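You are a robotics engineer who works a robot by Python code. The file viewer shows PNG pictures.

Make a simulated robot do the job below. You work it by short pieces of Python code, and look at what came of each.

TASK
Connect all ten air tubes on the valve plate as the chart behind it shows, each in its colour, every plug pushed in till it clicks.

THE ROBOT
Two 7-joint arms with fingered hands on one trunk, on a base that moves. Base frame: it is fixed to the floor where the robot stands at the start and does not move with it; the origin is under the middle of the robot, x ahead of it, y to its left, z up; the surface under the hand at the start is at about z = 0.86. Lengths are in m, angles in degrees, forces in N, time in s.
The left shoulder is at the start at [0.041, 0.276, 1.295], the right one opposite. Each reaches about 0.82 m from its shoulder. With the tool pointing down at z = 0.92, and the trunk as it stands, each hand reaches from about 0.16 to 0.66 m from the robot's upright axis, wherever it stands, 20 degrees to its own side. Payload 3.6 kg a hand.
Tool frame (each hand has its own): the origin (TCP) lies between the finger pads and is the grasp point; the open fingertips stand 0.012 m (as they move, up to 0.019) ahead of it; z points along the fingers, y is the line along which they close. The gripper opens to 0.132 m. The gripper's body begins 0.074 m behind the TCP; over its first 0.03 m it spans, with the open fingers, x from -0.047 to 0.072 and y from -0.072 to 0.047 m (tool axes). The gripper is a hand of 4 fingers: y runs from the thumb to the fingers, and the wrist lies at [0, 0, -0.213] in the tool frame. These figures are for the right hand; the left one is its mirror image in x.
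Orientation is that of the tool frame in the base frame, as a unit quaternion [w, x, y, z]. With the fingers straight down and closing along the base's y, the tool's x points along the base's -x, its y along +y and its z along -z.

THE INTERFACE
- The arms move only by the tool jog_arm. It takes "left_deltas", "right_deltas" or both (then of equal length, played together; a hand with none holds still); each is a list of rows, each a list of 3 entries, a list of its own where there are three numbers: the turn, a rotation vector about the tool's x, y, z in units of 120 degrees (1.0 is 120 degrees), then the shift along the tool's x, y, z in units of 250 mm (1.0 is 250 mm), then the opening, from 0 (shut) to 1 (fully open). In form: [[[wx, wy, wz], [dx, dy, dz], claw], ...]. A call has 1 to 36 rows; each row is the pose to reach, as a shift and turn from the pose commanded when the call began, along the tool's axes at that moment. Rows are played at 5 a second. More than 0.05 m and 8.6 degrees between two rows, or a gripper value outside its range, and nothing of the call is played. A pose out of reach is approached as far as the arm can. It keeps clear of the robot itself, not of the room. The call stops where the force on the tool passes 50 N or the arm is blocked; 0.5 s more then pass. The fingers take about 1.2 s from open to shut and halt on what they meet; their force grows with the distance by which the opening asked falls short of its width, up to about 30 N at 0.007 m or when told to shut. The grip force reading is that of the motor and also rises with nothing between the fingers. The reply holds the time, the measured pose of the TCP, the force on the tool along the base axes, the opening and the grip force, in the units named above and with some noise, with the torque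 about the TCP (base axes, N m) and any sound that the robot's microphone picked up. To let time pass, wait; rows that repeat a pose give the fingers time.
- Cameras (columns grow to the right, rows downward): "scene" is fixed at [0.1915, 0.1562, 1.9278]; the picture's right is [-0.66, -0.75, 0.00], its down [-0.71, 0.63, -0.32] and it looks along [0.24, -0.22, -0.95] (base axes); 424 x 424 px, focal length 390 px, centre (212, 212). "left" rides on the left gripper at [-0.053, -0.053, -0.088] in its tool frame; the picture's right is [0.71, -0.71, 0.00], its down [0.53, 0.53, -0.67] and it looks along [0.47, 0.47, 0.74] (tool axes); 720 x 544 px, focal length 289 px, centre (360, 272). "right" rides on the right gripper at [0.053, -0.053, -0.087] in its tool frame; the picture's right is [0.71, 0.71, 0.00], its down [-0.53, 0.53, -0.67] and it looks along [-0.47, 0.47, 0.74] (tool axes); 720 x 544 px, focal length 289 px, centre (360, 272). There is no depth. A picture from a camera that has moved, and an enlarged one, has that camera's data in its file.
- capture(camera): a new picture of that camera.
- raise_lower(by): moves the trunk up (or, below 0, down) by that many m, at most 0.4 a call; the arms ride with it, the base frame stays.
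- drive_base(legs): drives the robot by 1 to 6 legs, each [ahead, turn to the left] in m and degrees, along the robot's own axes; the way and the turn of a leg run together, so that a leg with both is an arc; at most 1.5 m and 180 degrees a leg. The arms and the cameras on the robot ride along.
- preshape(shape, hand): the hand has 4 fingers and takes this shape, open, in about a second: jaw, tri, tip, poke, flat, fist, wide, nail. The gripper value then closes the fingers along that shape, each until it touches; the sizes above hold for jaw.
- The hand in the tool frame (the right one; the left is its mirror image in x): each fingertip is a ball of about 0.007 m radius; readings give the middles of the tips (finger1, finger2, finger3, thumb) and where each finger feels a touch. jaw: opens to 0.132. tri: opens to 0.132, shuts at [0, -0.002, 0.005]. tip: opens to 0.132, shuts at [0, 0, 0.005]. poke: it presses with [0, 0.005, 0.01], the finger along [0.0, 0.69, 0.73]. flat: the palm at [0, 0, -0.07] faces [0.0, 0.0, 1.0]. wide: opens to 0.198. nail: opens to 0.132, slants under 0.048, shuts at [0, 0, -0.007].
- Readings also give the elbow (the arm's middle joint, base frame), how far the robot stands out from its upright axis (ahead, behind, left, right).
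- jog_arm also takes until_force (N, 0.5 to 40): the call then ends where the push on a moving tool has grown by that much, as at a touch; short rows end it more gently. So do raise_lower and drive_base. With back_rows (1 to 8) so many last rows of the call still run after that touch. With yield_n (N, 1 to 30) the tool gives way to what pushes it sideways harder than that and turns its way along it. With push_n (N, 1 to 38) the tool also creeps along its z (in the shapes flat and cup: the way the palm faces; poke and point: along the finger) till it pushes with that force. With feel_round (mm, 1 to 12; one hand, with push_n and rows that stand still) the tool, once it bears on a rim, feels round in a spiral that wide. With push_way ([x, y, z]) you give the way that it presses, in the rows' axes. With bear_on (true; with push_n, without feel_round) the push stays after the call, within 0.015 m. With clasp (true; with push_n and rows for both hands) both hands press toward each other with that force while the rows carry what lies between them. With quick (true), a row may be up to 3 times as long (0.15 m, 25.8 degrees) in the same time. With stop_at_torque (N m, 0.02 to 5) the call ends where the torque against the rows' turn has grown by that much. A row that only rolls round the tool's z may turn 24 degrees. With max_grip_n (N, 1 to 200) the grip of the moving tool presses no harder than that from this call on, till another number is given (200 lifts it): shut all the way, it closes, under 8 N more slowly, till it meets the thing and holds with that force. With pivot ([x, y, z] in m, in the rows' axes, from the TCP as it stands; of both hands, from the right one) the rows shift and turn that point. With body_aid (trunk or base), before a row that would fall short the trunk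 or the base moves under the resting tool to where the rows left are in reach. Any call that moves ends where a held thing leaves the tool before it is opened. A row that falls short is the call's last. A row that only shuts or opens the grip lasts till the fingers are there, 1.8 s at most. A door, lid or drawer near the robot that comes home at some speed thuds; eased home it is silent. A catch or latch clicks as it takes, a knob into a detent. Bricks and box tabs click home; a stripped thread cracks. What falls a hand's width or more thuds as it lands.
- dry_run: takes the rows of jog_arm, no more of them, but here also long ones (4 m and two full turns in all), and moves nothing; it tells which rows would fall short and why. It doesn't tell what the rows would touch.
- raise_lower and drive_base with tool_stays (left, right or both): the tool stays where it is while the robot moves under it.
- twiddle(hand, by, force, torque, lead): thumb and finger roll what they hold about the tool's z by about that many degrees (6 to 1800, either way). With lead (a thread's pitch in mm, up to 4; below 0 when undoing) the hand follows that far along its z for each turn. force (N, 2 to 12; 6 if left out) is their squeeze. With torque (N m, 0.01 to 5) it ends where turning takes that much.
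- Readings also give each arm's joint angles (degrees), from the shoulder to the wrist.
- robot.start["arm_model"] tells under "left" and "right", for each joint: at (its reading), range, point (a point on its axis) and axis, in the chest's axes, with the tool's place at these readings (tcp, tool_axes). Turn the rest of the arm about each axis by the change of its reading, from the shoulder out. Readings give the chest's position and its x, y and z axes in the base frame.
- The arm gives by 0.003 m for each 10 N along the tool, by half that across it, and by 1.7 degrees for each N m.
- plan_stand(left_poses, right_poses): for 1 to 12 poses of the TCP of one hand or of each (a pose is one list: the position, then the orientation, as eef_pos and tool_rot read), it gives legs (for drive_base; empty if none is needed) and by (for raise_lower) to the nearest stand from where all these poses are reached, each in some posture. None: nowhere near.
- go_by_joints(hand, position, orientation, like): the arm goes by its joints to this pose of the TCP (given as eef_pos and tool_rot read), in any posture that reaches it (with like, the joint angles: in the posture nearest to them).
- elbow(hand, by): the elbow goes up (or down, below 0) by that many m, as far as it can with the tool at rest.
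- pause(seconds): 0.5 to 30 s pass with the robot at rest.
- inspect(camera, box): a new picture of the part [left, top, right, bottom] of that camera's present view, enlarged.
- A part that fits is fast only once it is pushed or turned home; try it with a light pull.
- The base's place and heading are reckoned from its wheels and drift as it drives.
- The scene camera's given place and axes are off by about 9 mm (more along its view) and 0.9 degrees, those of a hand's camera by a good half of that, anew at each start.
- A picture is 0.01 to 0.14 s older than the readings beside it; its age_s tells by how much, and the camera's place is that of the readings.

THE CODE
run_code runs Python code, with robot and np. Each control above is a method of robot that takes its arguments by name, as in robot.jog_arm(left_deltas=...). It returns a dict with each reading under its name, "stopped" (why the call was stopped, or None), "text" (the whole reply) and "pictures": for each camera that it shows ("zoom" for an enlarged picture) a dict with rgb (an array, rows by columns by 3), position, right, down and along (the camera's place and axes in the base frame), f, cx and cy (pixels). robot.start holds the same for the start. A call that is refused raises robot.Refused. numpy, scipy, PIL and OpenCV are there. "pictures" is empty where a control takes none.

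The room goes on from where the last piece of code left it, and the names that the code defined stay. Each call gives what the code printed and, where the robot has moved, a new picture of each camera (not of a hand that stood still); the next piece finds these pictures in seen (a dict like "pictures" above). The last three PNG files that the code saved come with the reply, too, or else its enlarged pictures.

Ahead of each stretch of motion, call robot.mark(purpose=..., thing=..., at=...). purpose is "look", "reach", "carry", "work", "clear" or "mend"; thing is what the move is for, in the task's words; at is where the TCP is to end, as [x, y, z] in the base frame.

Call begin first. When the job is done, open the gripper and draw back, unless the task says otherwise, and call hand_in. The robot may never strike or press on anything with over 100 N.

Request:
begin()

```text
The code runs in /workdir/runs/start0.
time_s: 0.0
left_eef_pos: [0.4135, 0.0741, 1.1612]
left_tool_rot: [-0.001, 0.0, 1.0, 0.0]
left_wrist_force: [-0.3, 0.8, -0.2]
left_torque: [0.0, -0.02, 0.02]
left_width: 0.1321
left_gripper_force: 0.0
left_shape: jaw
left_fingertips: [[-0.0728, 0.0, 0.0041], [0.0008, 0.0725, 0.0046], [0.0733, 0.0007, 0.0046], [0.0, -0.0727, 0.006]]
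left_joint angles: [94.9, 39.3, -70.6, 100.3, -78.7, 93.0, -8.9]
left_elbow: [0.3384, 0.3533, 1.3555]
right_eef_pos: [0.3514, -0.2291, 1.1881]
right_tool_rot: [-0.001, 0.0, 1.0, 0.001]
right_wrist_force: [-0.4, -0.7, -0.1]
right_torque: [0.0, 0.02, 0.02]
right_width: 0.1318
right_gripper_force: 0.1
right_shape: jaw
right_fingertips: [[0.072, -0.0004, 0.0049], [-0.0003, 0.0718, 0.0048], [-0.0719, -0.0005, 0.0052], [-0.0005, -0.0728, 0.0056]]
right_joint angles: [90.7, 71.1, -65.8, 124.6, -70.3, 93.3, 164.5]
right_elbow: [0.2459, -0.4969, 1.378]
trunk travel left (down, up): [-0.55, 0.126]
robot x, y, heading: [0.0005, 0.0022, -0.2]
stands out: [0.493, 0.259, 0.408, 0.561]
chest position: [0.0027, 0.0004, 1.2735]
chest axes: [[1.0, 0.0, -0.005], [0.0, 1.0, 0.0], [0.005, 0.0, 1.0]]
at 0 s; pictures: scene, right, left
```

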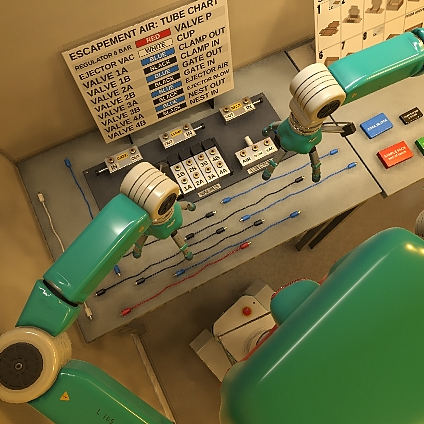

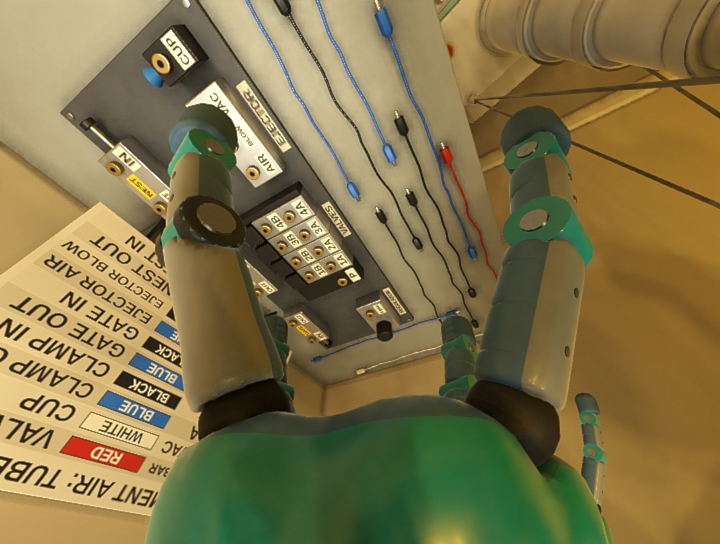

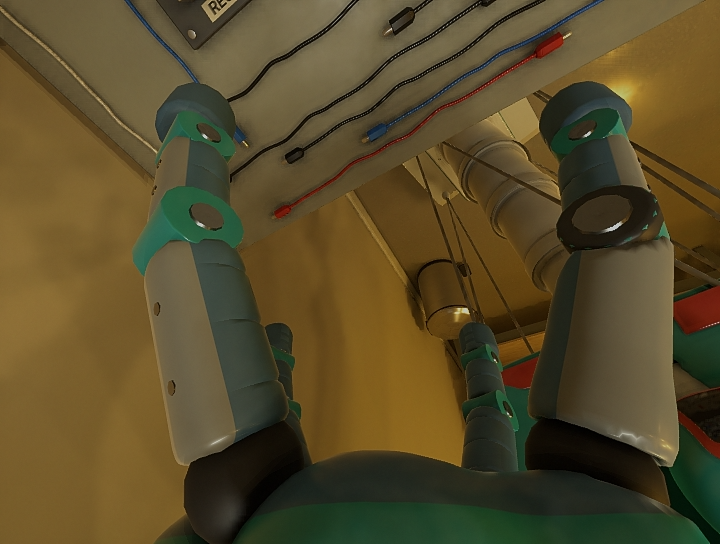

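```python
from PIL import Image
import cv2, json
print(robot.start.keys())
print(robot.start['arm_model'])
for k,v in robot.start['pictures'].items():
    print(k,{a:b for a,b in v.items() if a!='rgb'})
def save(rgb,name,scale=1):
    im=Image.fromarray(np.asarray(rgb).astype(np.uint8))
    if scale!=1: im=im.resize((int(im.width*scale),int(im.height*scale)),Image.LANCZOS)
    im.save(name)
r=robot.inspect(camera='scene',box=[55,0,245,150]); z=r['pictures']['zoom']; print(z['rgb'].shape, {a:b for a,b in z.items() if a!='rgb'})
save(z['rgb'],'a.png')
r=robot.inspect(camera='scene',box=[80,85,290,235]); z=r['pictures']['zoom']; print(z['rgb'].shape)
save(z['rgb'],'b.png')
r=robot.inspect(camera='scene',box=[10,90,380,350]); z=r['pictures']['zoom']; print(z['rgb'].shape)
save(z['rgb'],'c.png')
```

```text
dict_keys(['stopped', 'text', 'time_s', 'left_eef_pos', 'left_tool_rot', 'left_wrist_force', 'left_torque', 'left_width', 'left_gripper_force', 'left_shape', 'left_fingertips', 'left_joint angles', 'left_elbow', 'right_eef_pos', 'right_tool_rot', 'right_wrist_force', 'right_torque', 'right_width', 'right_gripper_force', 'right_shape', 'right_fingertips', 'right_joint angles', 'right_elbow', 'trunk travel left (down, up)', 'robot x, y, heading', 'stands out', 'chest position', 'chest axes', 'pictures', 'arm_model'])
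{'left': {'at': [94.91, 39.28, -70.57, 100.31, -78.69, 92.97, -8.9], 'range': [[-66.0, 170.0], [-23.0, 147.0], [-147.0, 147.0], [2.0, 144.0], [-164.0, 164.0], [-115.0, 115.0], [-172.0, 172.0]], 'point': [[0.0189, 0.2146, 0.0015], [0.0389, 0.2762, 0.0224], [0.1253, 0.3076, 0.0399], [0.3363, 0.3535, 0.0835], [0.3787, 0.2673, 0.0942], [0.409, 0.0741, 0.1045], [0.4092, 0.0741, 0.0495]], 'axis': [[0.0003, -0.9553, -0.2955], [-0.0865, -0.2944, 0.9518], [-0.923, -0.3359, -0.1878], [0.2063, -0.0199, -0.9783], [-0.1544, 0.9866, -0.0527], [0.9879, 0.1549, 0.0048], [-0.0048, 0.0, 1.0]], 'slides': [False, False, False, False, False, False, False], 'tcp': [0.41, 0.0741, -0.1084], 'tool_axes': [[-1.0, -0.0001, -0.0048], [-0.0001, 1.0, 0.0], [0.0048, 0.0, -1.0]]}, 'right': {'at': [90.72, 71.06, -65.79, 124.63, -70.33, 93.32, 164.47], 'range': [[-66.0, 170.0], [-23.0, 147.0], [-147.0, 147.0], [2.0, 144.0], [-164.0, 164.0], [-115.0, 115.0], [-172.0, 172.0]], 'point': [[0.0189, -0.2145, 0.0015], [0.0389, -0.2766, 0.021], [0.0941, -0.3486, 0.044], [0.2441, -0.498, 0.1049], [0.295, -0.4173, 0.1203], [0.3472, -0.2289, 0.1319], [0.3475, -0.2289, 0.0769]], 'axis': [[-0.0003, -0.9553, 0.2955], [0.0134, -0.2955, -0.9552], [0.5893, -0.7694, 0.2463], [-0.3435, 0.0373, 0.9384], [0.2668, 0.9619, 0.0594], [-0.9635, 0.2675, -0.0047], [0.0049, 0.0002, -1.0]], 'slides': [False, False, False, False, False, False, False], 'tcp': [0.3483, -0.2289, -0.081], 'tool_axes': [[-1.0, -0.0002, -0.0049], [-0.0002, 1.0, 0.0002], [0.0049, 0.0002, -1.0]]}}
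scene {'position': array([0.1915, 0.1562, 1.9278]), 'right': array([-0.6645, -0.7473,  0.    ]), 'down': array([-0.7069,  0.6286, -0.3243]), 'along': array([ 0.2424, -0.2155, -0.9459]), 'f': 389.6, 'cx': 212.0, 'cy': 212.0, 'age_s': 0.016}
right {'position': array([ 0.2982, -0.2824,  1.2765]), 'right': array([-7.070e-01,  7.072e-01,  5.000e-04]), 'down': array([0.5267, 0.5261, 0.6678]), 'along': array([ 0.4719,  0.4724, -0.7444]), 'f': 289.3, 'cx': 360.0, 'cy': 272.0, 'age_s': 0.038}
left {'position': array([0.4645, 0.0199, 1.2473]), 'right': array([-0.7073, -0.707 ,  0.001 ]), 'down': array([-0.5246,  0.5259,  0.6695]), 'along': array([-0.4739,  0.4728, -0.7429]), 'f': 289.3, 'cx': 360.0, 'cy': 272.0, 'age_s': 0.024}
(424, 424, 3) {'position': array([0.1915, 0.1562, 1.9278]), 'right': array([-0.6645, -0.7473,  0.    ]), 'down': array([-0.7069,  0.6286, -0.3243]), 'along': array([ 0.2424, -0.2155, -0.9459]), 'f': 869.3, 'cx': 350.4, 'cy': 473.1, 'age_s': 0.016}
(424, 424, 3)
(424, 424, 3)
at 0 s; pictures: a.png, b.png, c.png
```

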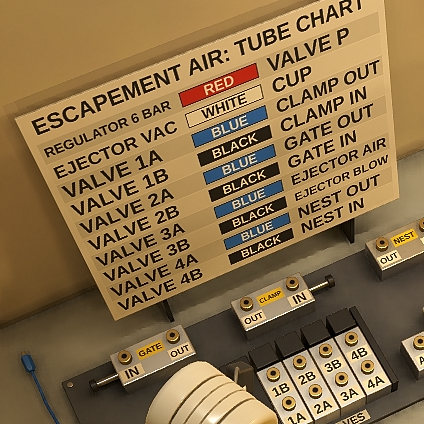

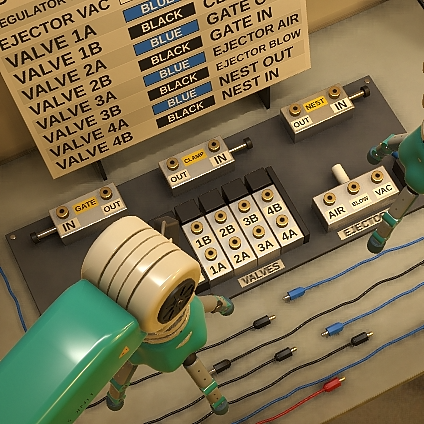

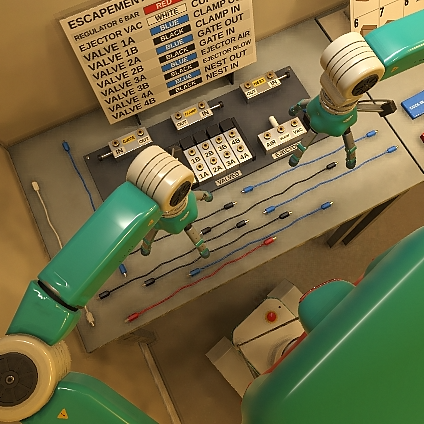

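```python
import time
def mosaic(cam,box,scale=4):
    # returns picture dict at given scale for box in that camera's picture
    l,t,r_,b=box
    S={'scene':(424,424)}.get(cam,(720,544))
    tw,th=S[0]/scale,S[1]/scale
    nx=int(np.ceil((r_-l)/tw-1e-9)); ny=int(np.ceil((b-t)/th-1e-9))
    l=min(l,S[0]-nx*tw); t=min(t,S[1]-ny*th)
    out=None
    for j in range(ny):
        for i in range(nx):
            z=robot.inspect(camera=cam,box=[l+i*tw,t+j*th,l+(i+1)*tw,t+(j+1)*th])['pictures']['zoom']
            h,w=z['rgb'].shape[:2]
            if out is None:
                out=np.zeros((ny*h,nx*w,3),np.uint8); meta={k:v for k,v in z.items() if k!='rgb'}
            out[j*h:(j+1)*h,i*w:(i+1)*w]=z['rgb']
    meta['rgb']=out
    return meta
t0=time.time()
M0=mosaic('scene',[0,0,424,424],4)
print(time.time()-t0,M0['rgb'].shape,M0['f'],M0['cx'],M0['cy'])
save(M0['rgb'][0:1400,0:1560],'a.png')
```

```text
7.684915781021118 (1696, 1696, 3) 1558.2 848.0 848.0
at 0 s; pictures: a.png
```

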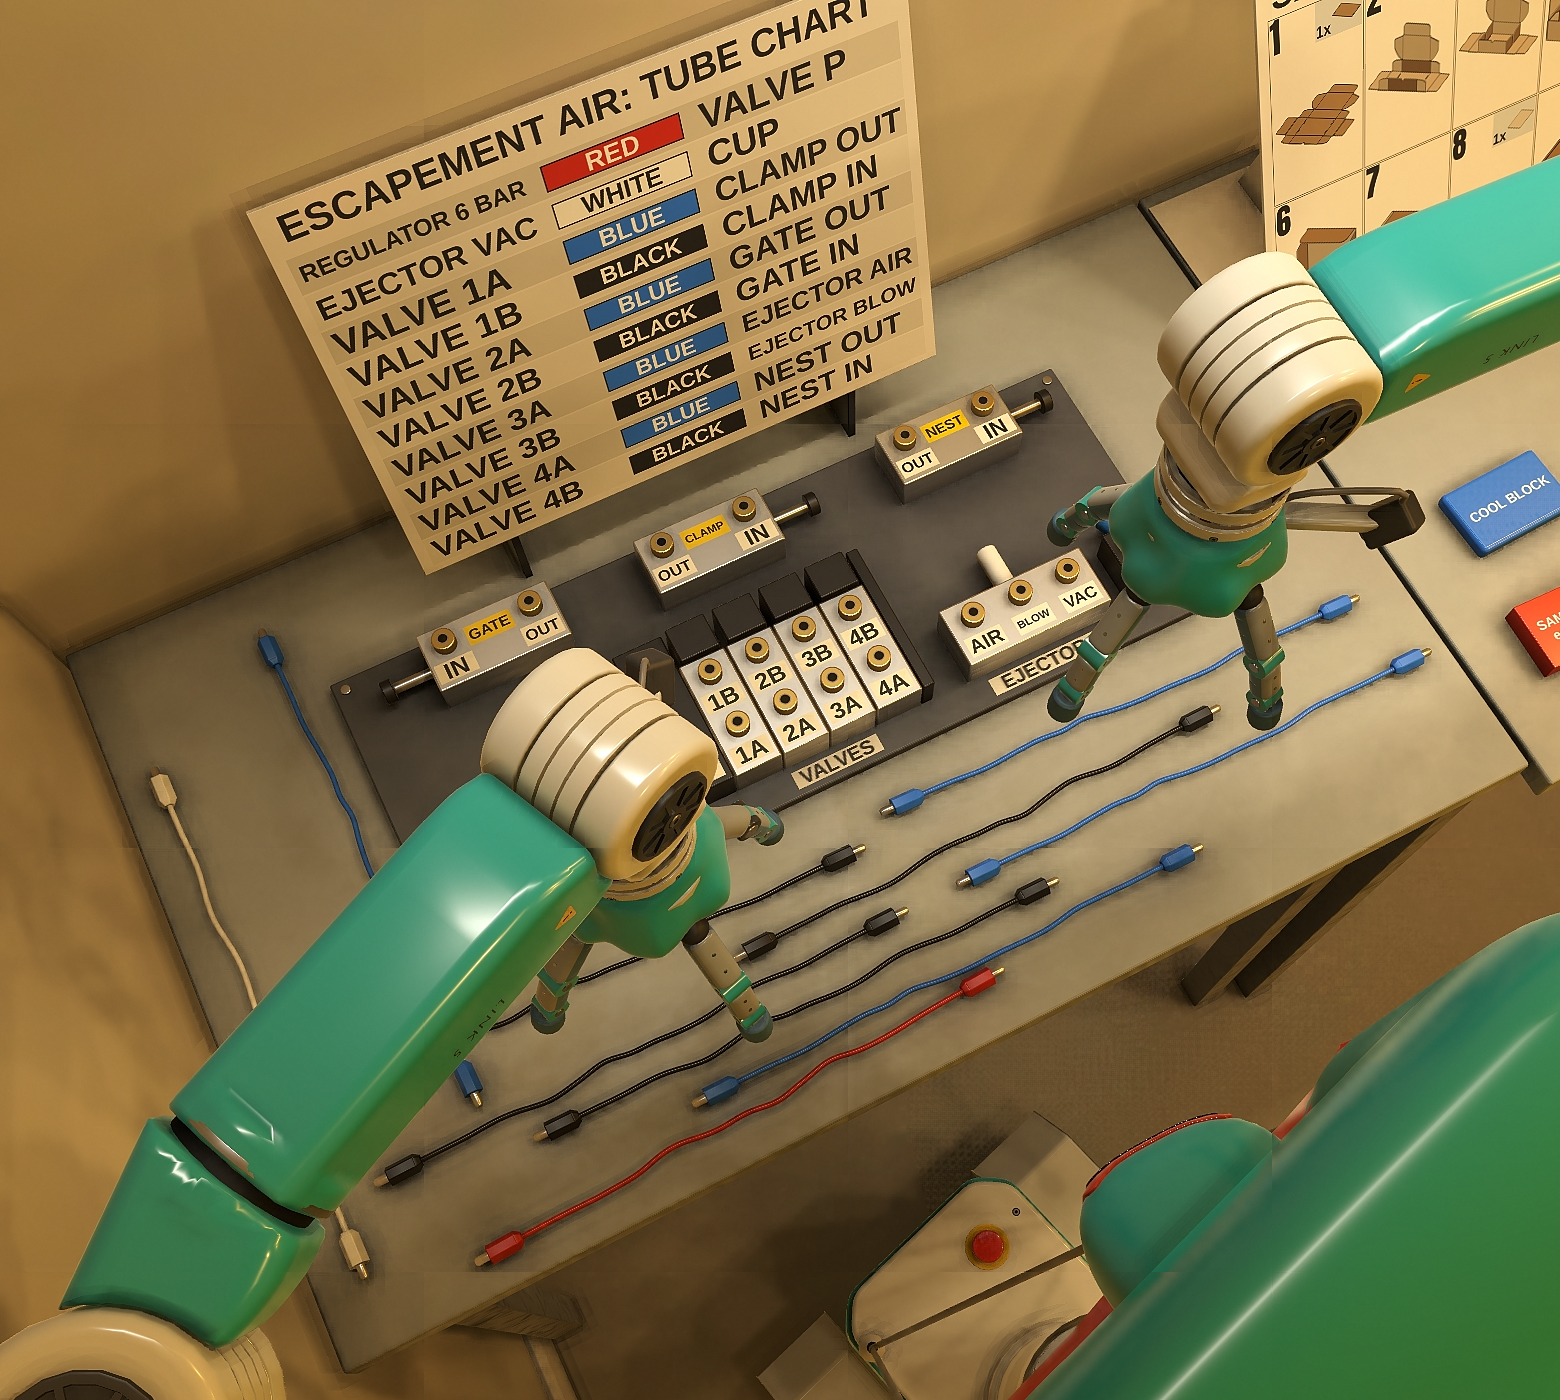

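```python
MR0=mosaic('right',[0,0,540,408],4)
print(MR0['rgb'].shape,MR0['f'],MR0['cx'],MR0['cy'])
save(MR0['rgb'],'a.png')
ML0=mosaic('left',[0,0,720,272],2)
save(ML0['rgb'],'b.png')
```

```text
(1632, 2160, 3) 1157.4 1440.0 1088.0
at 0 s; pictures: b.png
```

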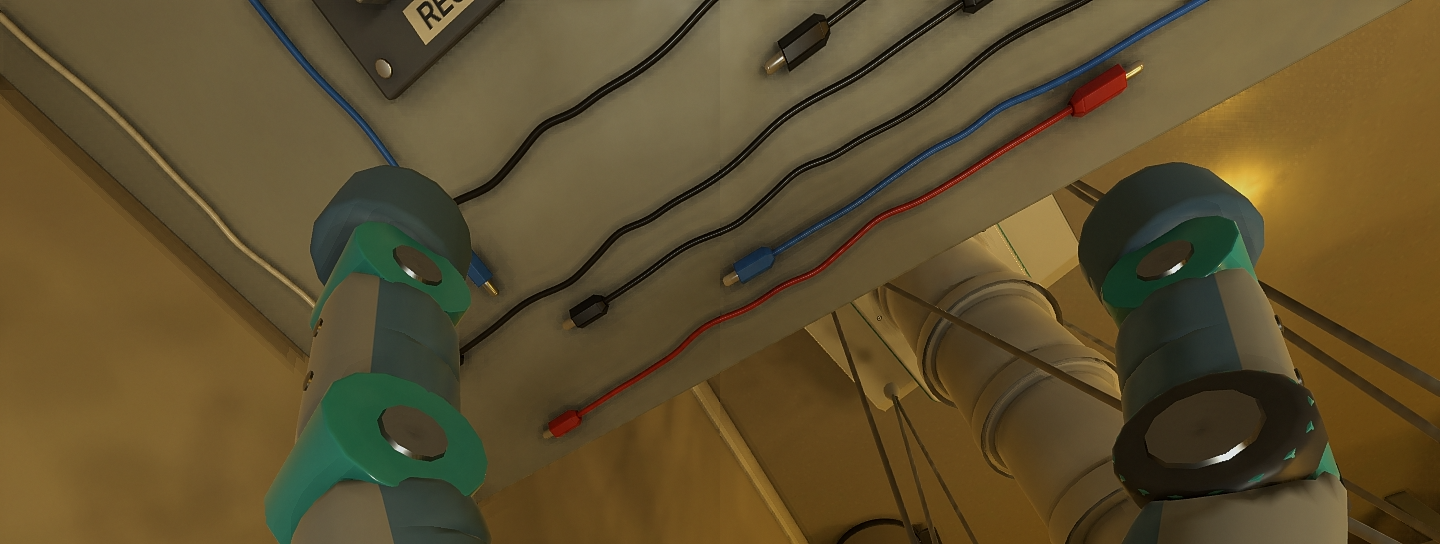

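View /workdir/runs/start0/a.png

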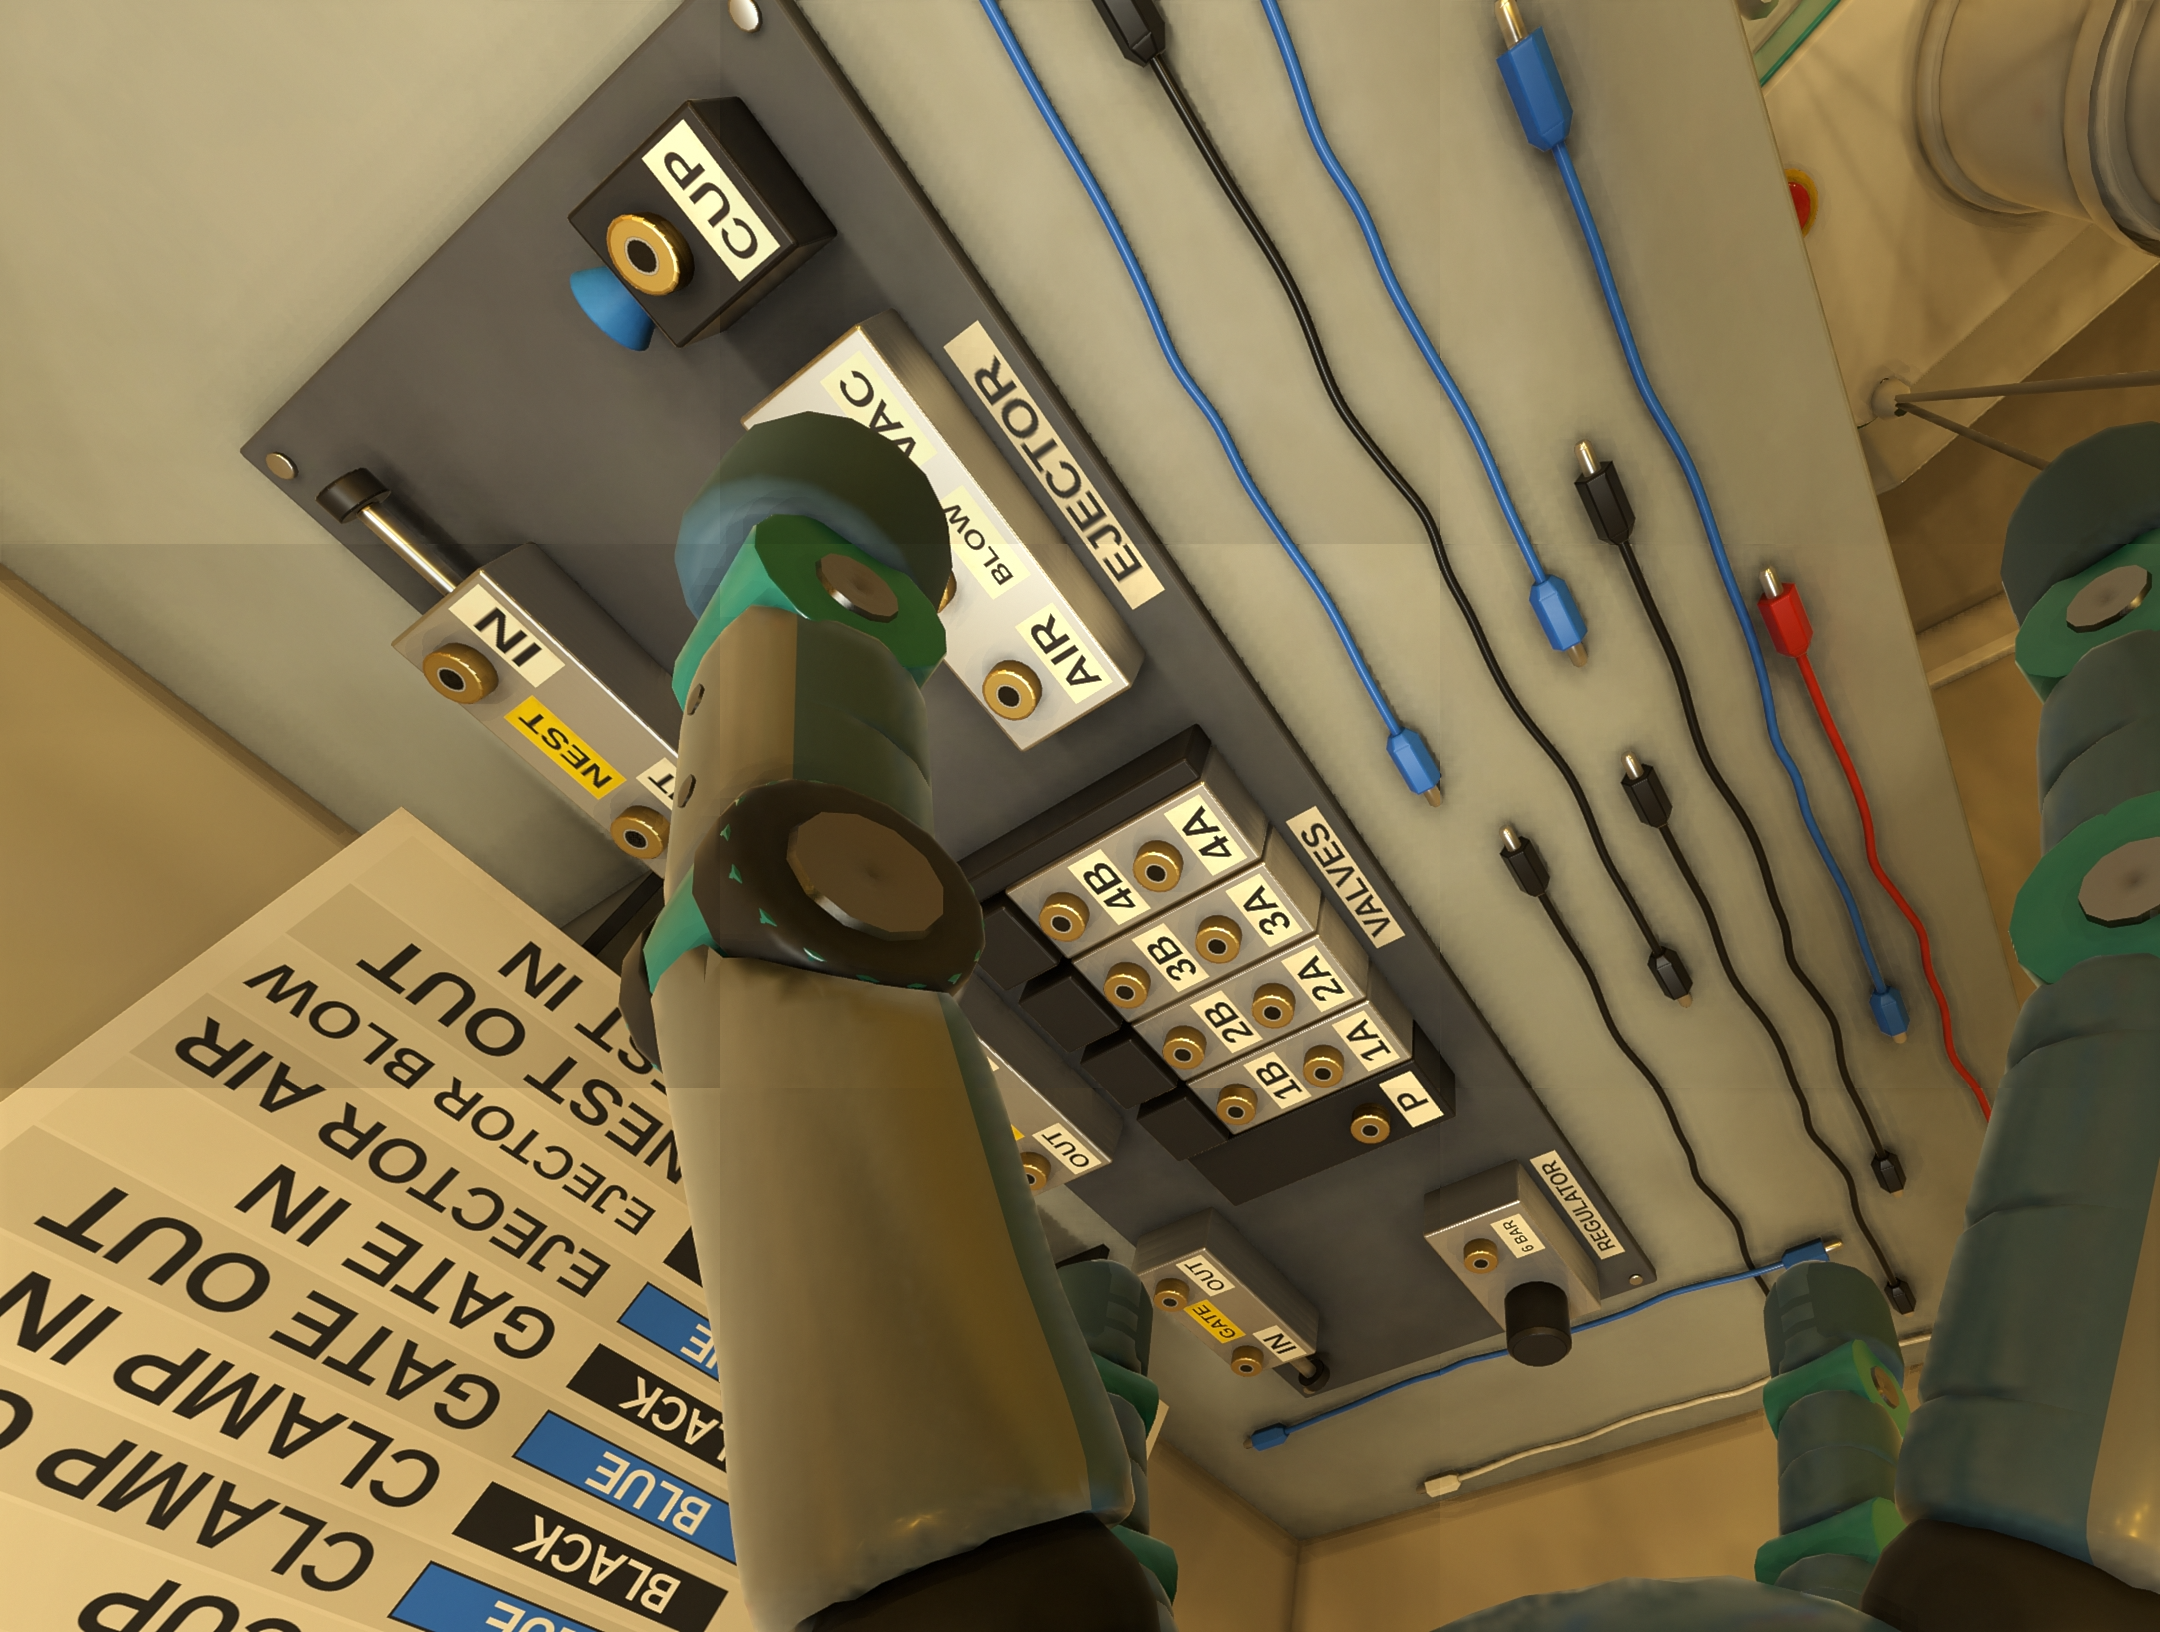

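```python
from scipy.spatial.transform import Rotation as Rot
from scipy.optimize import least_squares
np.set_printoptions(precision=4,suppress=True,linewidth=160)
def ray(P,u,v):
    d=P['along']+P['right']*(u-P['cx'])/P['f']+P['down']*(v-P['cy'])/P['f']
    return np.array(P['position']),d/np.linalg.norm(d)
def onz(P,u,v,z):
    o,d=ray(P,u,v); return o+d*(z-o[2])/d[2]
def proj(P,X):
    X=np.asarray(X,float)-P['position']
    zz=X@P['along']
    return np.stack([P['cx']+P['f']*(X@P['right'])/zz,P['cy']+P['f']*(X@P['down'])/zz],-1)
def tri(*rays):
    A=np.zeros((3,3));b=np.zeros(3)
    for o,d in rays:
        Mx=np.eye(3)-np.outer(d,d);A+=Mx;b+=Mx@o
    X=np.linalg.solve(A,b)
    return X,[np.linalg.norm(np.cross(X-o,d)) for o,d in rays]
S0={'4A':(879,657),'4B':(850,605),'3A':(832,679),'3B':(803,627),'2A':(785,700),'2B':(757,649),'1A':(737,723),'1B':(709,671),
'AIR':(972,613),'BLOW':(1020,591),'VAC':(1067,569),'NIN':(982,402),'NOUT':(904,436),'CIN':(744,507),'COUT':(661,543),'GOUT':(529,601),'GIN':(443,639)}
R0={'4A':(1155,872),'4B':(1060,922),'3A':(1216,944),'3B':(1125,990),'2A':(1272,1011),'2B':(1183,1053),'1A':(1323,1072),'1B':(1235,1111),'P':(1370,1130),
'AIR':(1008,696),'CUP':(642,256),'NIN':(451,679),'NOUT':(635,839),'GOUT':(1170,1301),'GIN':(1246,1367),'REG':(1481,1260)}
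for k in S0:
    if k in R0: print(k,*tri(ray(M0,*S0[k]),ray(MR0,*R0[k])))
for k,a,b in [('blue1',(905,802),(1414,762)),('blue2',(982,872),(1558,614)),('blue3',(1178,858),(1535,88)),('red',(980,982),(1785,620)),('blk',(402,1169),(1900,1293)),('bluefar',(270,650),(1270,1436)),('wh',(163,790),(1443,1485))]:
    print(k,*tri(ray(M0,*a),ray(MR0,*b)))
def ortho(P,z,x0,x1,y0,y1,res=0.0006):
    xs=np.arange(x1,x0,-res); ys=np.arange(y1,y0,-res)
    X,Y=np.meshgrid(xs,ys,indexing='ij')
    uv=proj(P,np.stack([X,Y,np.full_like(X,z)],-1)).astype(np.float32)
    im=cv2.remap(P['rgb'],uv[...,0]-0.5,uv[...,1]-0.5,cv2.INTER_LINEAR)
    im=np.ascontiguousarray(im)
    for x in np.arange(np.ceil(x0*20)/20,x1,0.05):
        r=int((x1-x)/res); cv2.line(im,(0,r),(12,r),(255,255,0),1); cv2.putText(im,'%.2f'%x,(14,r+4),0,0.45,(255,255,0),1)
    for y in np.arange(np.ceil(y0*20)/20,y1,0.05):
        c=int((y1-y)/res); cv2.line(im,(c,0),(c,12),(255,255,0),1); cv2.putText(im,'%.2f'%y,(c-18,26),0,0.45,(255,255,0),1)
    return im
save(ortho(M0,0.865,0.15,0.9,-0.6,0.5,0.0007),'a.png')
```

```text
4A [ 0.5494 -0.1942  0.8866] [np.float64(0.005155789880528376), np.float64(0.0051557898805281565)]
4B [ 0.5972 -0.2073  0.8839] [np.float64(0.004880913825701269), np.float64(0.0048809138257012216)]
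3A [ 0.5591 -0.1566  0.8872] [np.float64(0.004915931395848752), np.float64(0.004915931395848833)]
3B [ 0.6063 -0.1689  0.885 ] [np.float64(0.004743069413056312), np.float64(0.004743069413056202)]
2A [ 0.5683 -0.1193  0.8897] [np.float64(0.004981927100359231), np.float64(0.004981927100359207)]
2B [ 0.6146 -0.1313  0.8877] [np.float64(0.004232323709866968), np.float64(0.004232323709867096)]
1A [ 0.5777 -0.0816  0.8906] [np.float64(0.004465522834098835), np.float64(0.004465522834098902)]
1B [ 0.6246 -0.0936  0.8887] [np.float64(0.0036287201660473952), np.float64(0.0036287201660474395)]
AIR [ 0.5322 -0.2725  0.8794] [np.float64(0.005782640202420809), np.float64(0.005782640202420987)]
NIN [ 0.6756 -0.4177  0.8613] [np.float64(0.0007821547890261896), np.float64(0.0007821547890261869)]
NOUT [ 0.6886 -0.3444  0.8704] [np.float64(0.0017476419386999547), np.float64(0.001747641938700091)]
GOUT [ 0.759  -0.0307  0.8887] [np.float64(0.0023812436074155717), np.float64(0.0023812436074156697)]
GIN [0.7761 0.0359 0.8899] [np.float64(0.0019594112834565927), np.float64(0.0019594112834566877)]
blue1 [ 0.4595 -0.1425  0.852 ] [np.float64(0.006464546844512511), np.float64(0.006464546844512668)]
blue2 [ 0.3806 -0.147   0.8591] [np.float64(0.006771926776693917), np.float64(0.006771926776693748)]
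blue3 [ 0.2926 -0.2572  0.8734] [np.float64(0.007264681728615255), np.float64(0.0072646817286151875)]
red [ 0.3231 -0.0899  0.8635] [np.float64(0.005340489904623711), np.float64(0.0053404899046237955)]
blk [0.4937 0.2923 0.852 ] [np.float64(0.0025721753441236526), np.float64(0.002572175344123748)]
bluefar [0.8824 0.1352 0.8453] [np.float64(0.001492426900215204), np.float64(0.0014924269002154229)]
wh [0.8382 0.26   0.8496] [np.float64(0.0007577727959772093), np.float64(0.0007577727959772037)]
at 0 s; pictures: a.png
```

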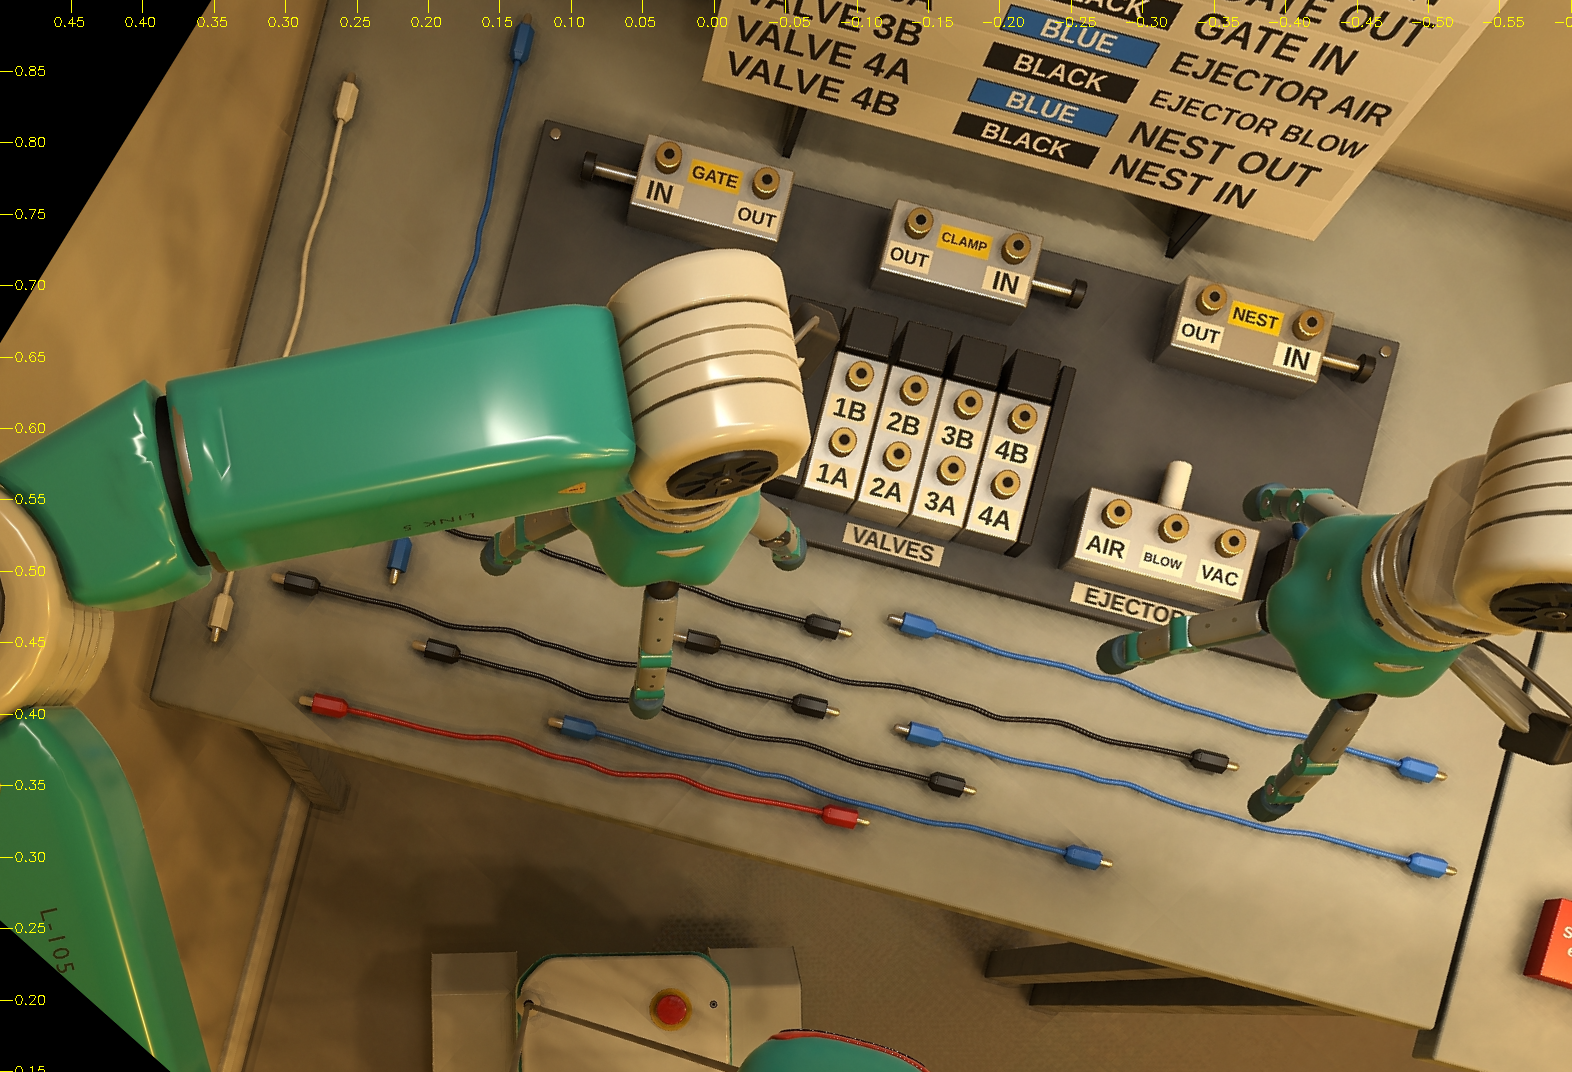

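```python
for i in range(4):
    r=robot.capture(camera='right')
    p=r['pictures']['right']
    print(p['position'],p['along'],p['right'])
print(r.keys()); print(r['text'])
z=robot.inspect(camera='right',box=[340,0,460,90])['pictures']['zoom']; a=z['rgb']
z=robot.inspect(camera='right',box=[110,15,230,105])['pictures']['zoom']; b=z['rgb']
z=robot.inspect(camera='left',box=[500,0,620,90])['pictures']['zoom']; c=z['rgb']
z=robot.inspect(camera='left',box=[350,0,470,90])['pictures']['zoom']; d=z['rgb']
print(a.shape,b.shape,c.shape,d.shape)
hh=min(x.shape[0] for x in (a,b,c,d))
save(np.vstack([np.hstack([a[:hh],b[:hh]]),np.hstack([c[:hh],d[:hh]])]),'a.png')
print([m for m in dir(robot) if not m.startswith('_')])
```

```text
[ 0.2982 -0.2824  1.2765] [ 0.4719  0.4724 -0.7444] [-0.707   0.7072  0.0005]
[ 0.2982 -0.2824  1.2765] [ 0.4719  0.4724 -0.7444] [-0.707   0.7072  0.0005]
[ 0.2982 -0.2824  1.2765] [ 0.4719  0.4724 -0.7444] [-0.707   0.7072  0.0005]
[ 0.2982 -0.2824  1.2765] [ 0.4719  0.4724 -0.7444] [-0.707   0.7072  0.0005]
dict_keys(['stopped', 'text', 'taken', 'pictures'])
taken
(544, 720, 3) (544, 720, 3) (544, 720, 3) (544, 720, 3)
['Refused', 'start']
at 0 s; pictures: a.png
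```

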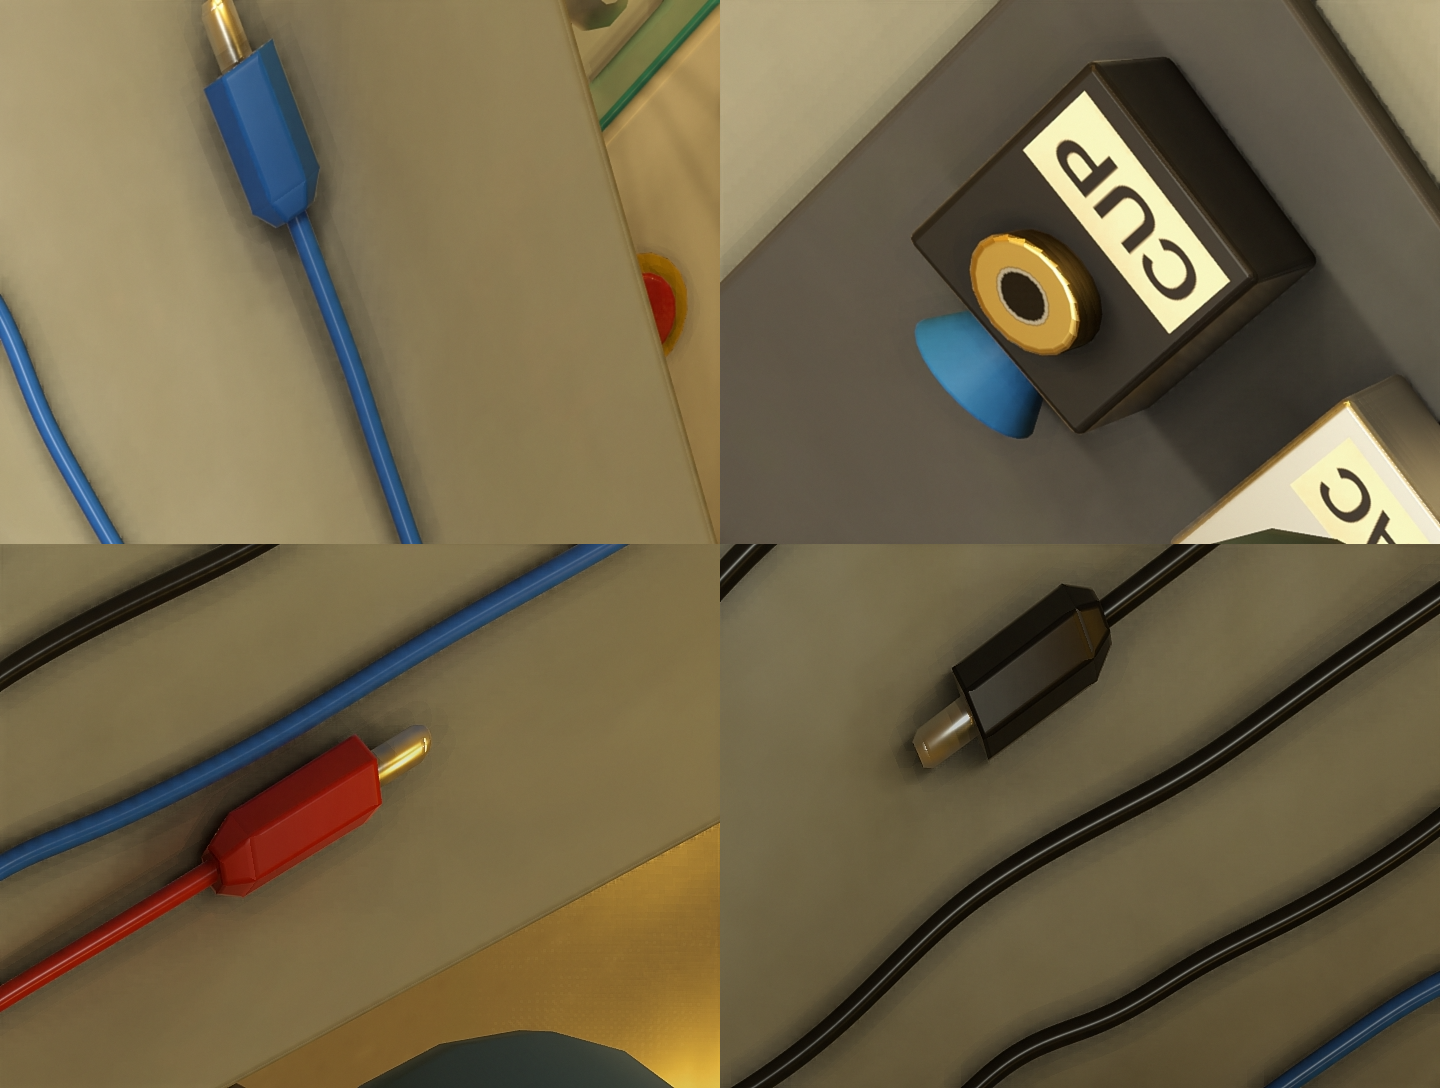

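```python
def hole(P,uv,rad):
    # centroid of the dark hole near uv
    im=P['rgb'].astype(float); u,v=uv
    for it in range(2):
        x0,y0=int(max(u-rad,0)),int(max(v-rad,0))
        sub=im[y0:int(v+rad)+1,x0:int(u+rad)+1,0]
        cu,cv_=int(u)-x0,int(v)-y0
        lo=np.percentile(sub[max(cv_-2,0):cv_+3,max(cu-2,0):cu+3],20); hi=np.percentile(sub,75)
        m=(sub<lo+0.45*(hi-lo)).astype(np.uint8)
        n,lab,st,cen=cv2.connectedComponentsWithStats(m,connectivity=4)
        best=min(range(1,n),key=lambda i:np.hypot(cen[i][0]-cu,cen[i][1]-cv_)+(50 if st[i][4]<6 else 0))
        u,v=cen[best][0]+x0+0.5,cen[best][1]+y0+0.5
    return np.array([u,v]),st[best][4]
OBS=[] # (view, point, uv, sigma px)
VIEWS={}
def addview(name,cam,P,epoch=0):
    VIEWS[name]=dict(cam=cam,epoch=epoch,P={k:v for k,v in P.items() if k!='rgb'})
addview('S0','scene',M0);addview('R0','right',MR0);addview('L0','left',ML0)
for k,uv in S0.items():
    c,a=hole(M0,uv,11); print(k,uv,c,a); OBS.append(('S0',k,c,0.5))
for k,uv in R0.items():
    c,a=hole(MR0,uv,26 if k=='CUP' else (20 if k in('NIN','AIR','NOUT') else (12 if k in ('GOUT','GIN','REG') else 16))); print(k,uv,c,a); OBS.append(('R0',k,c,0.6))
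def crop(P,uv,rad,scale,marks=()):
    u,v=uv; x0,y0=int(u-rad),int(v-rad)
    im=cv2.copyMakeBorder(P['rgb'],400,400,400,400,cv2.BORDER_CONSTANT)[y0+400:y0+400+2*rad,x0+400:x0+400+2*rad]
    im=cv2.resize(im,None,fx=scale,fy=scale,interpolation=cv2.INTER_CUBIC)
    for m in marks:
        cv2.drawMarker(im,(int((m[0]-x0)*scale),int((m[1]-y0)*scale)),(0,255,0),cv2.MARKER_CROSS,9,1)
    return im
def q2R(q): return Rot.from_quat([q[1],q[2],q[3],q[0]]).as_matrix()
st=robot.start
ims=[]
for h in ('left','right'):
    R=q2R(st[h+'_tool_rot']); tips=np.array(st[h+'_eef_pos'])+np.array(st[h+'_fingertips'])@R.T
    uv=proj(M0,tips); print(h,uv)
    ims.append(crop(M0,uv.mean(0),170,2,uv))
save(np.hstack(ims),'a.png')
```

```text
4A (879, 657) [879.1176 655.4265] 68
4B (850, 605) [850.0714 604.8651] 63
3A (832, 679) [832.2538 677.1308] 65
3B (803, 627) [803.75   625.9375] 64
2A (785, 700) [785.0735 699.0882] 68
2B (757, 649) [756.8623 647.4275] 69
1A (737, 723) [737.5417 721.2361] 72
1B (709, 671) [709.7462 668.8692] 65
AIR (972, 613) [973.3889 611.8333] 63
BLOW (1020, 591) [1020.9762  589.754 ] 63
VAC (1067, 569) [1068.1333  567.8333] 60
NIN (982, 402) [983.   400.38] 50
NOUT (904, 436) [905.1346 434.5577] 52
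CIN (744, 507) [743.6356 505.7203] 59
COUT (661, 543) [661.3966 541.9138] 58
GOUT (529, 601) [528.9219 600.2969] 64
GIN (443, 639) [442.4048 638.2937] 63
4A (1155, 872) [1155.982   873.3874] 222
4B (1060, 922) [1061.3274  924.0431] 197
3A (1216, 944) [1217.1349  946.828 ] 189
3B (1125, 990) [1124.9094  992.6404] 171
2A (1272, 1011) [1272.4207 1013.25  ] 164
2B (1183, 1053) [1182.8378 1055.1081] 148
1A (1323, 1072) [1322.8732 1073.8944] 142
1B (1235, 1111) [1235.626  1112.3189] 127
P (1370, 1130) [1370.2258 1130.7984] 124
AIR (1008, 696) [1008.5424  696.4212] 330
CUP (642, 256) [641.8169 256.1413] 669
NIN (451, 679) [451.5093 679.7112] 322
NOUT (635, 839) [635.6125 839.2292] 240
GOUT (1170, 1301) [1170.  1302.5] 74
GIN (1246, 1367) [1246.123  1368.6148] 61
REG (1481, 1260) [1481.     1263.9167] 84
left [[ 591.816   828.9369]
 [ 570.5444 1022.0563]
 [ 772.4211 1034.6339]
 [ 787.3672  840.9966]]
right [[1290.8759  726.3134]
 [1093.7532  715.527 ]
 [1095.8842  543.8755]
 [1283.9103  552.9234]]
at 0 s; pictures: a.png
```

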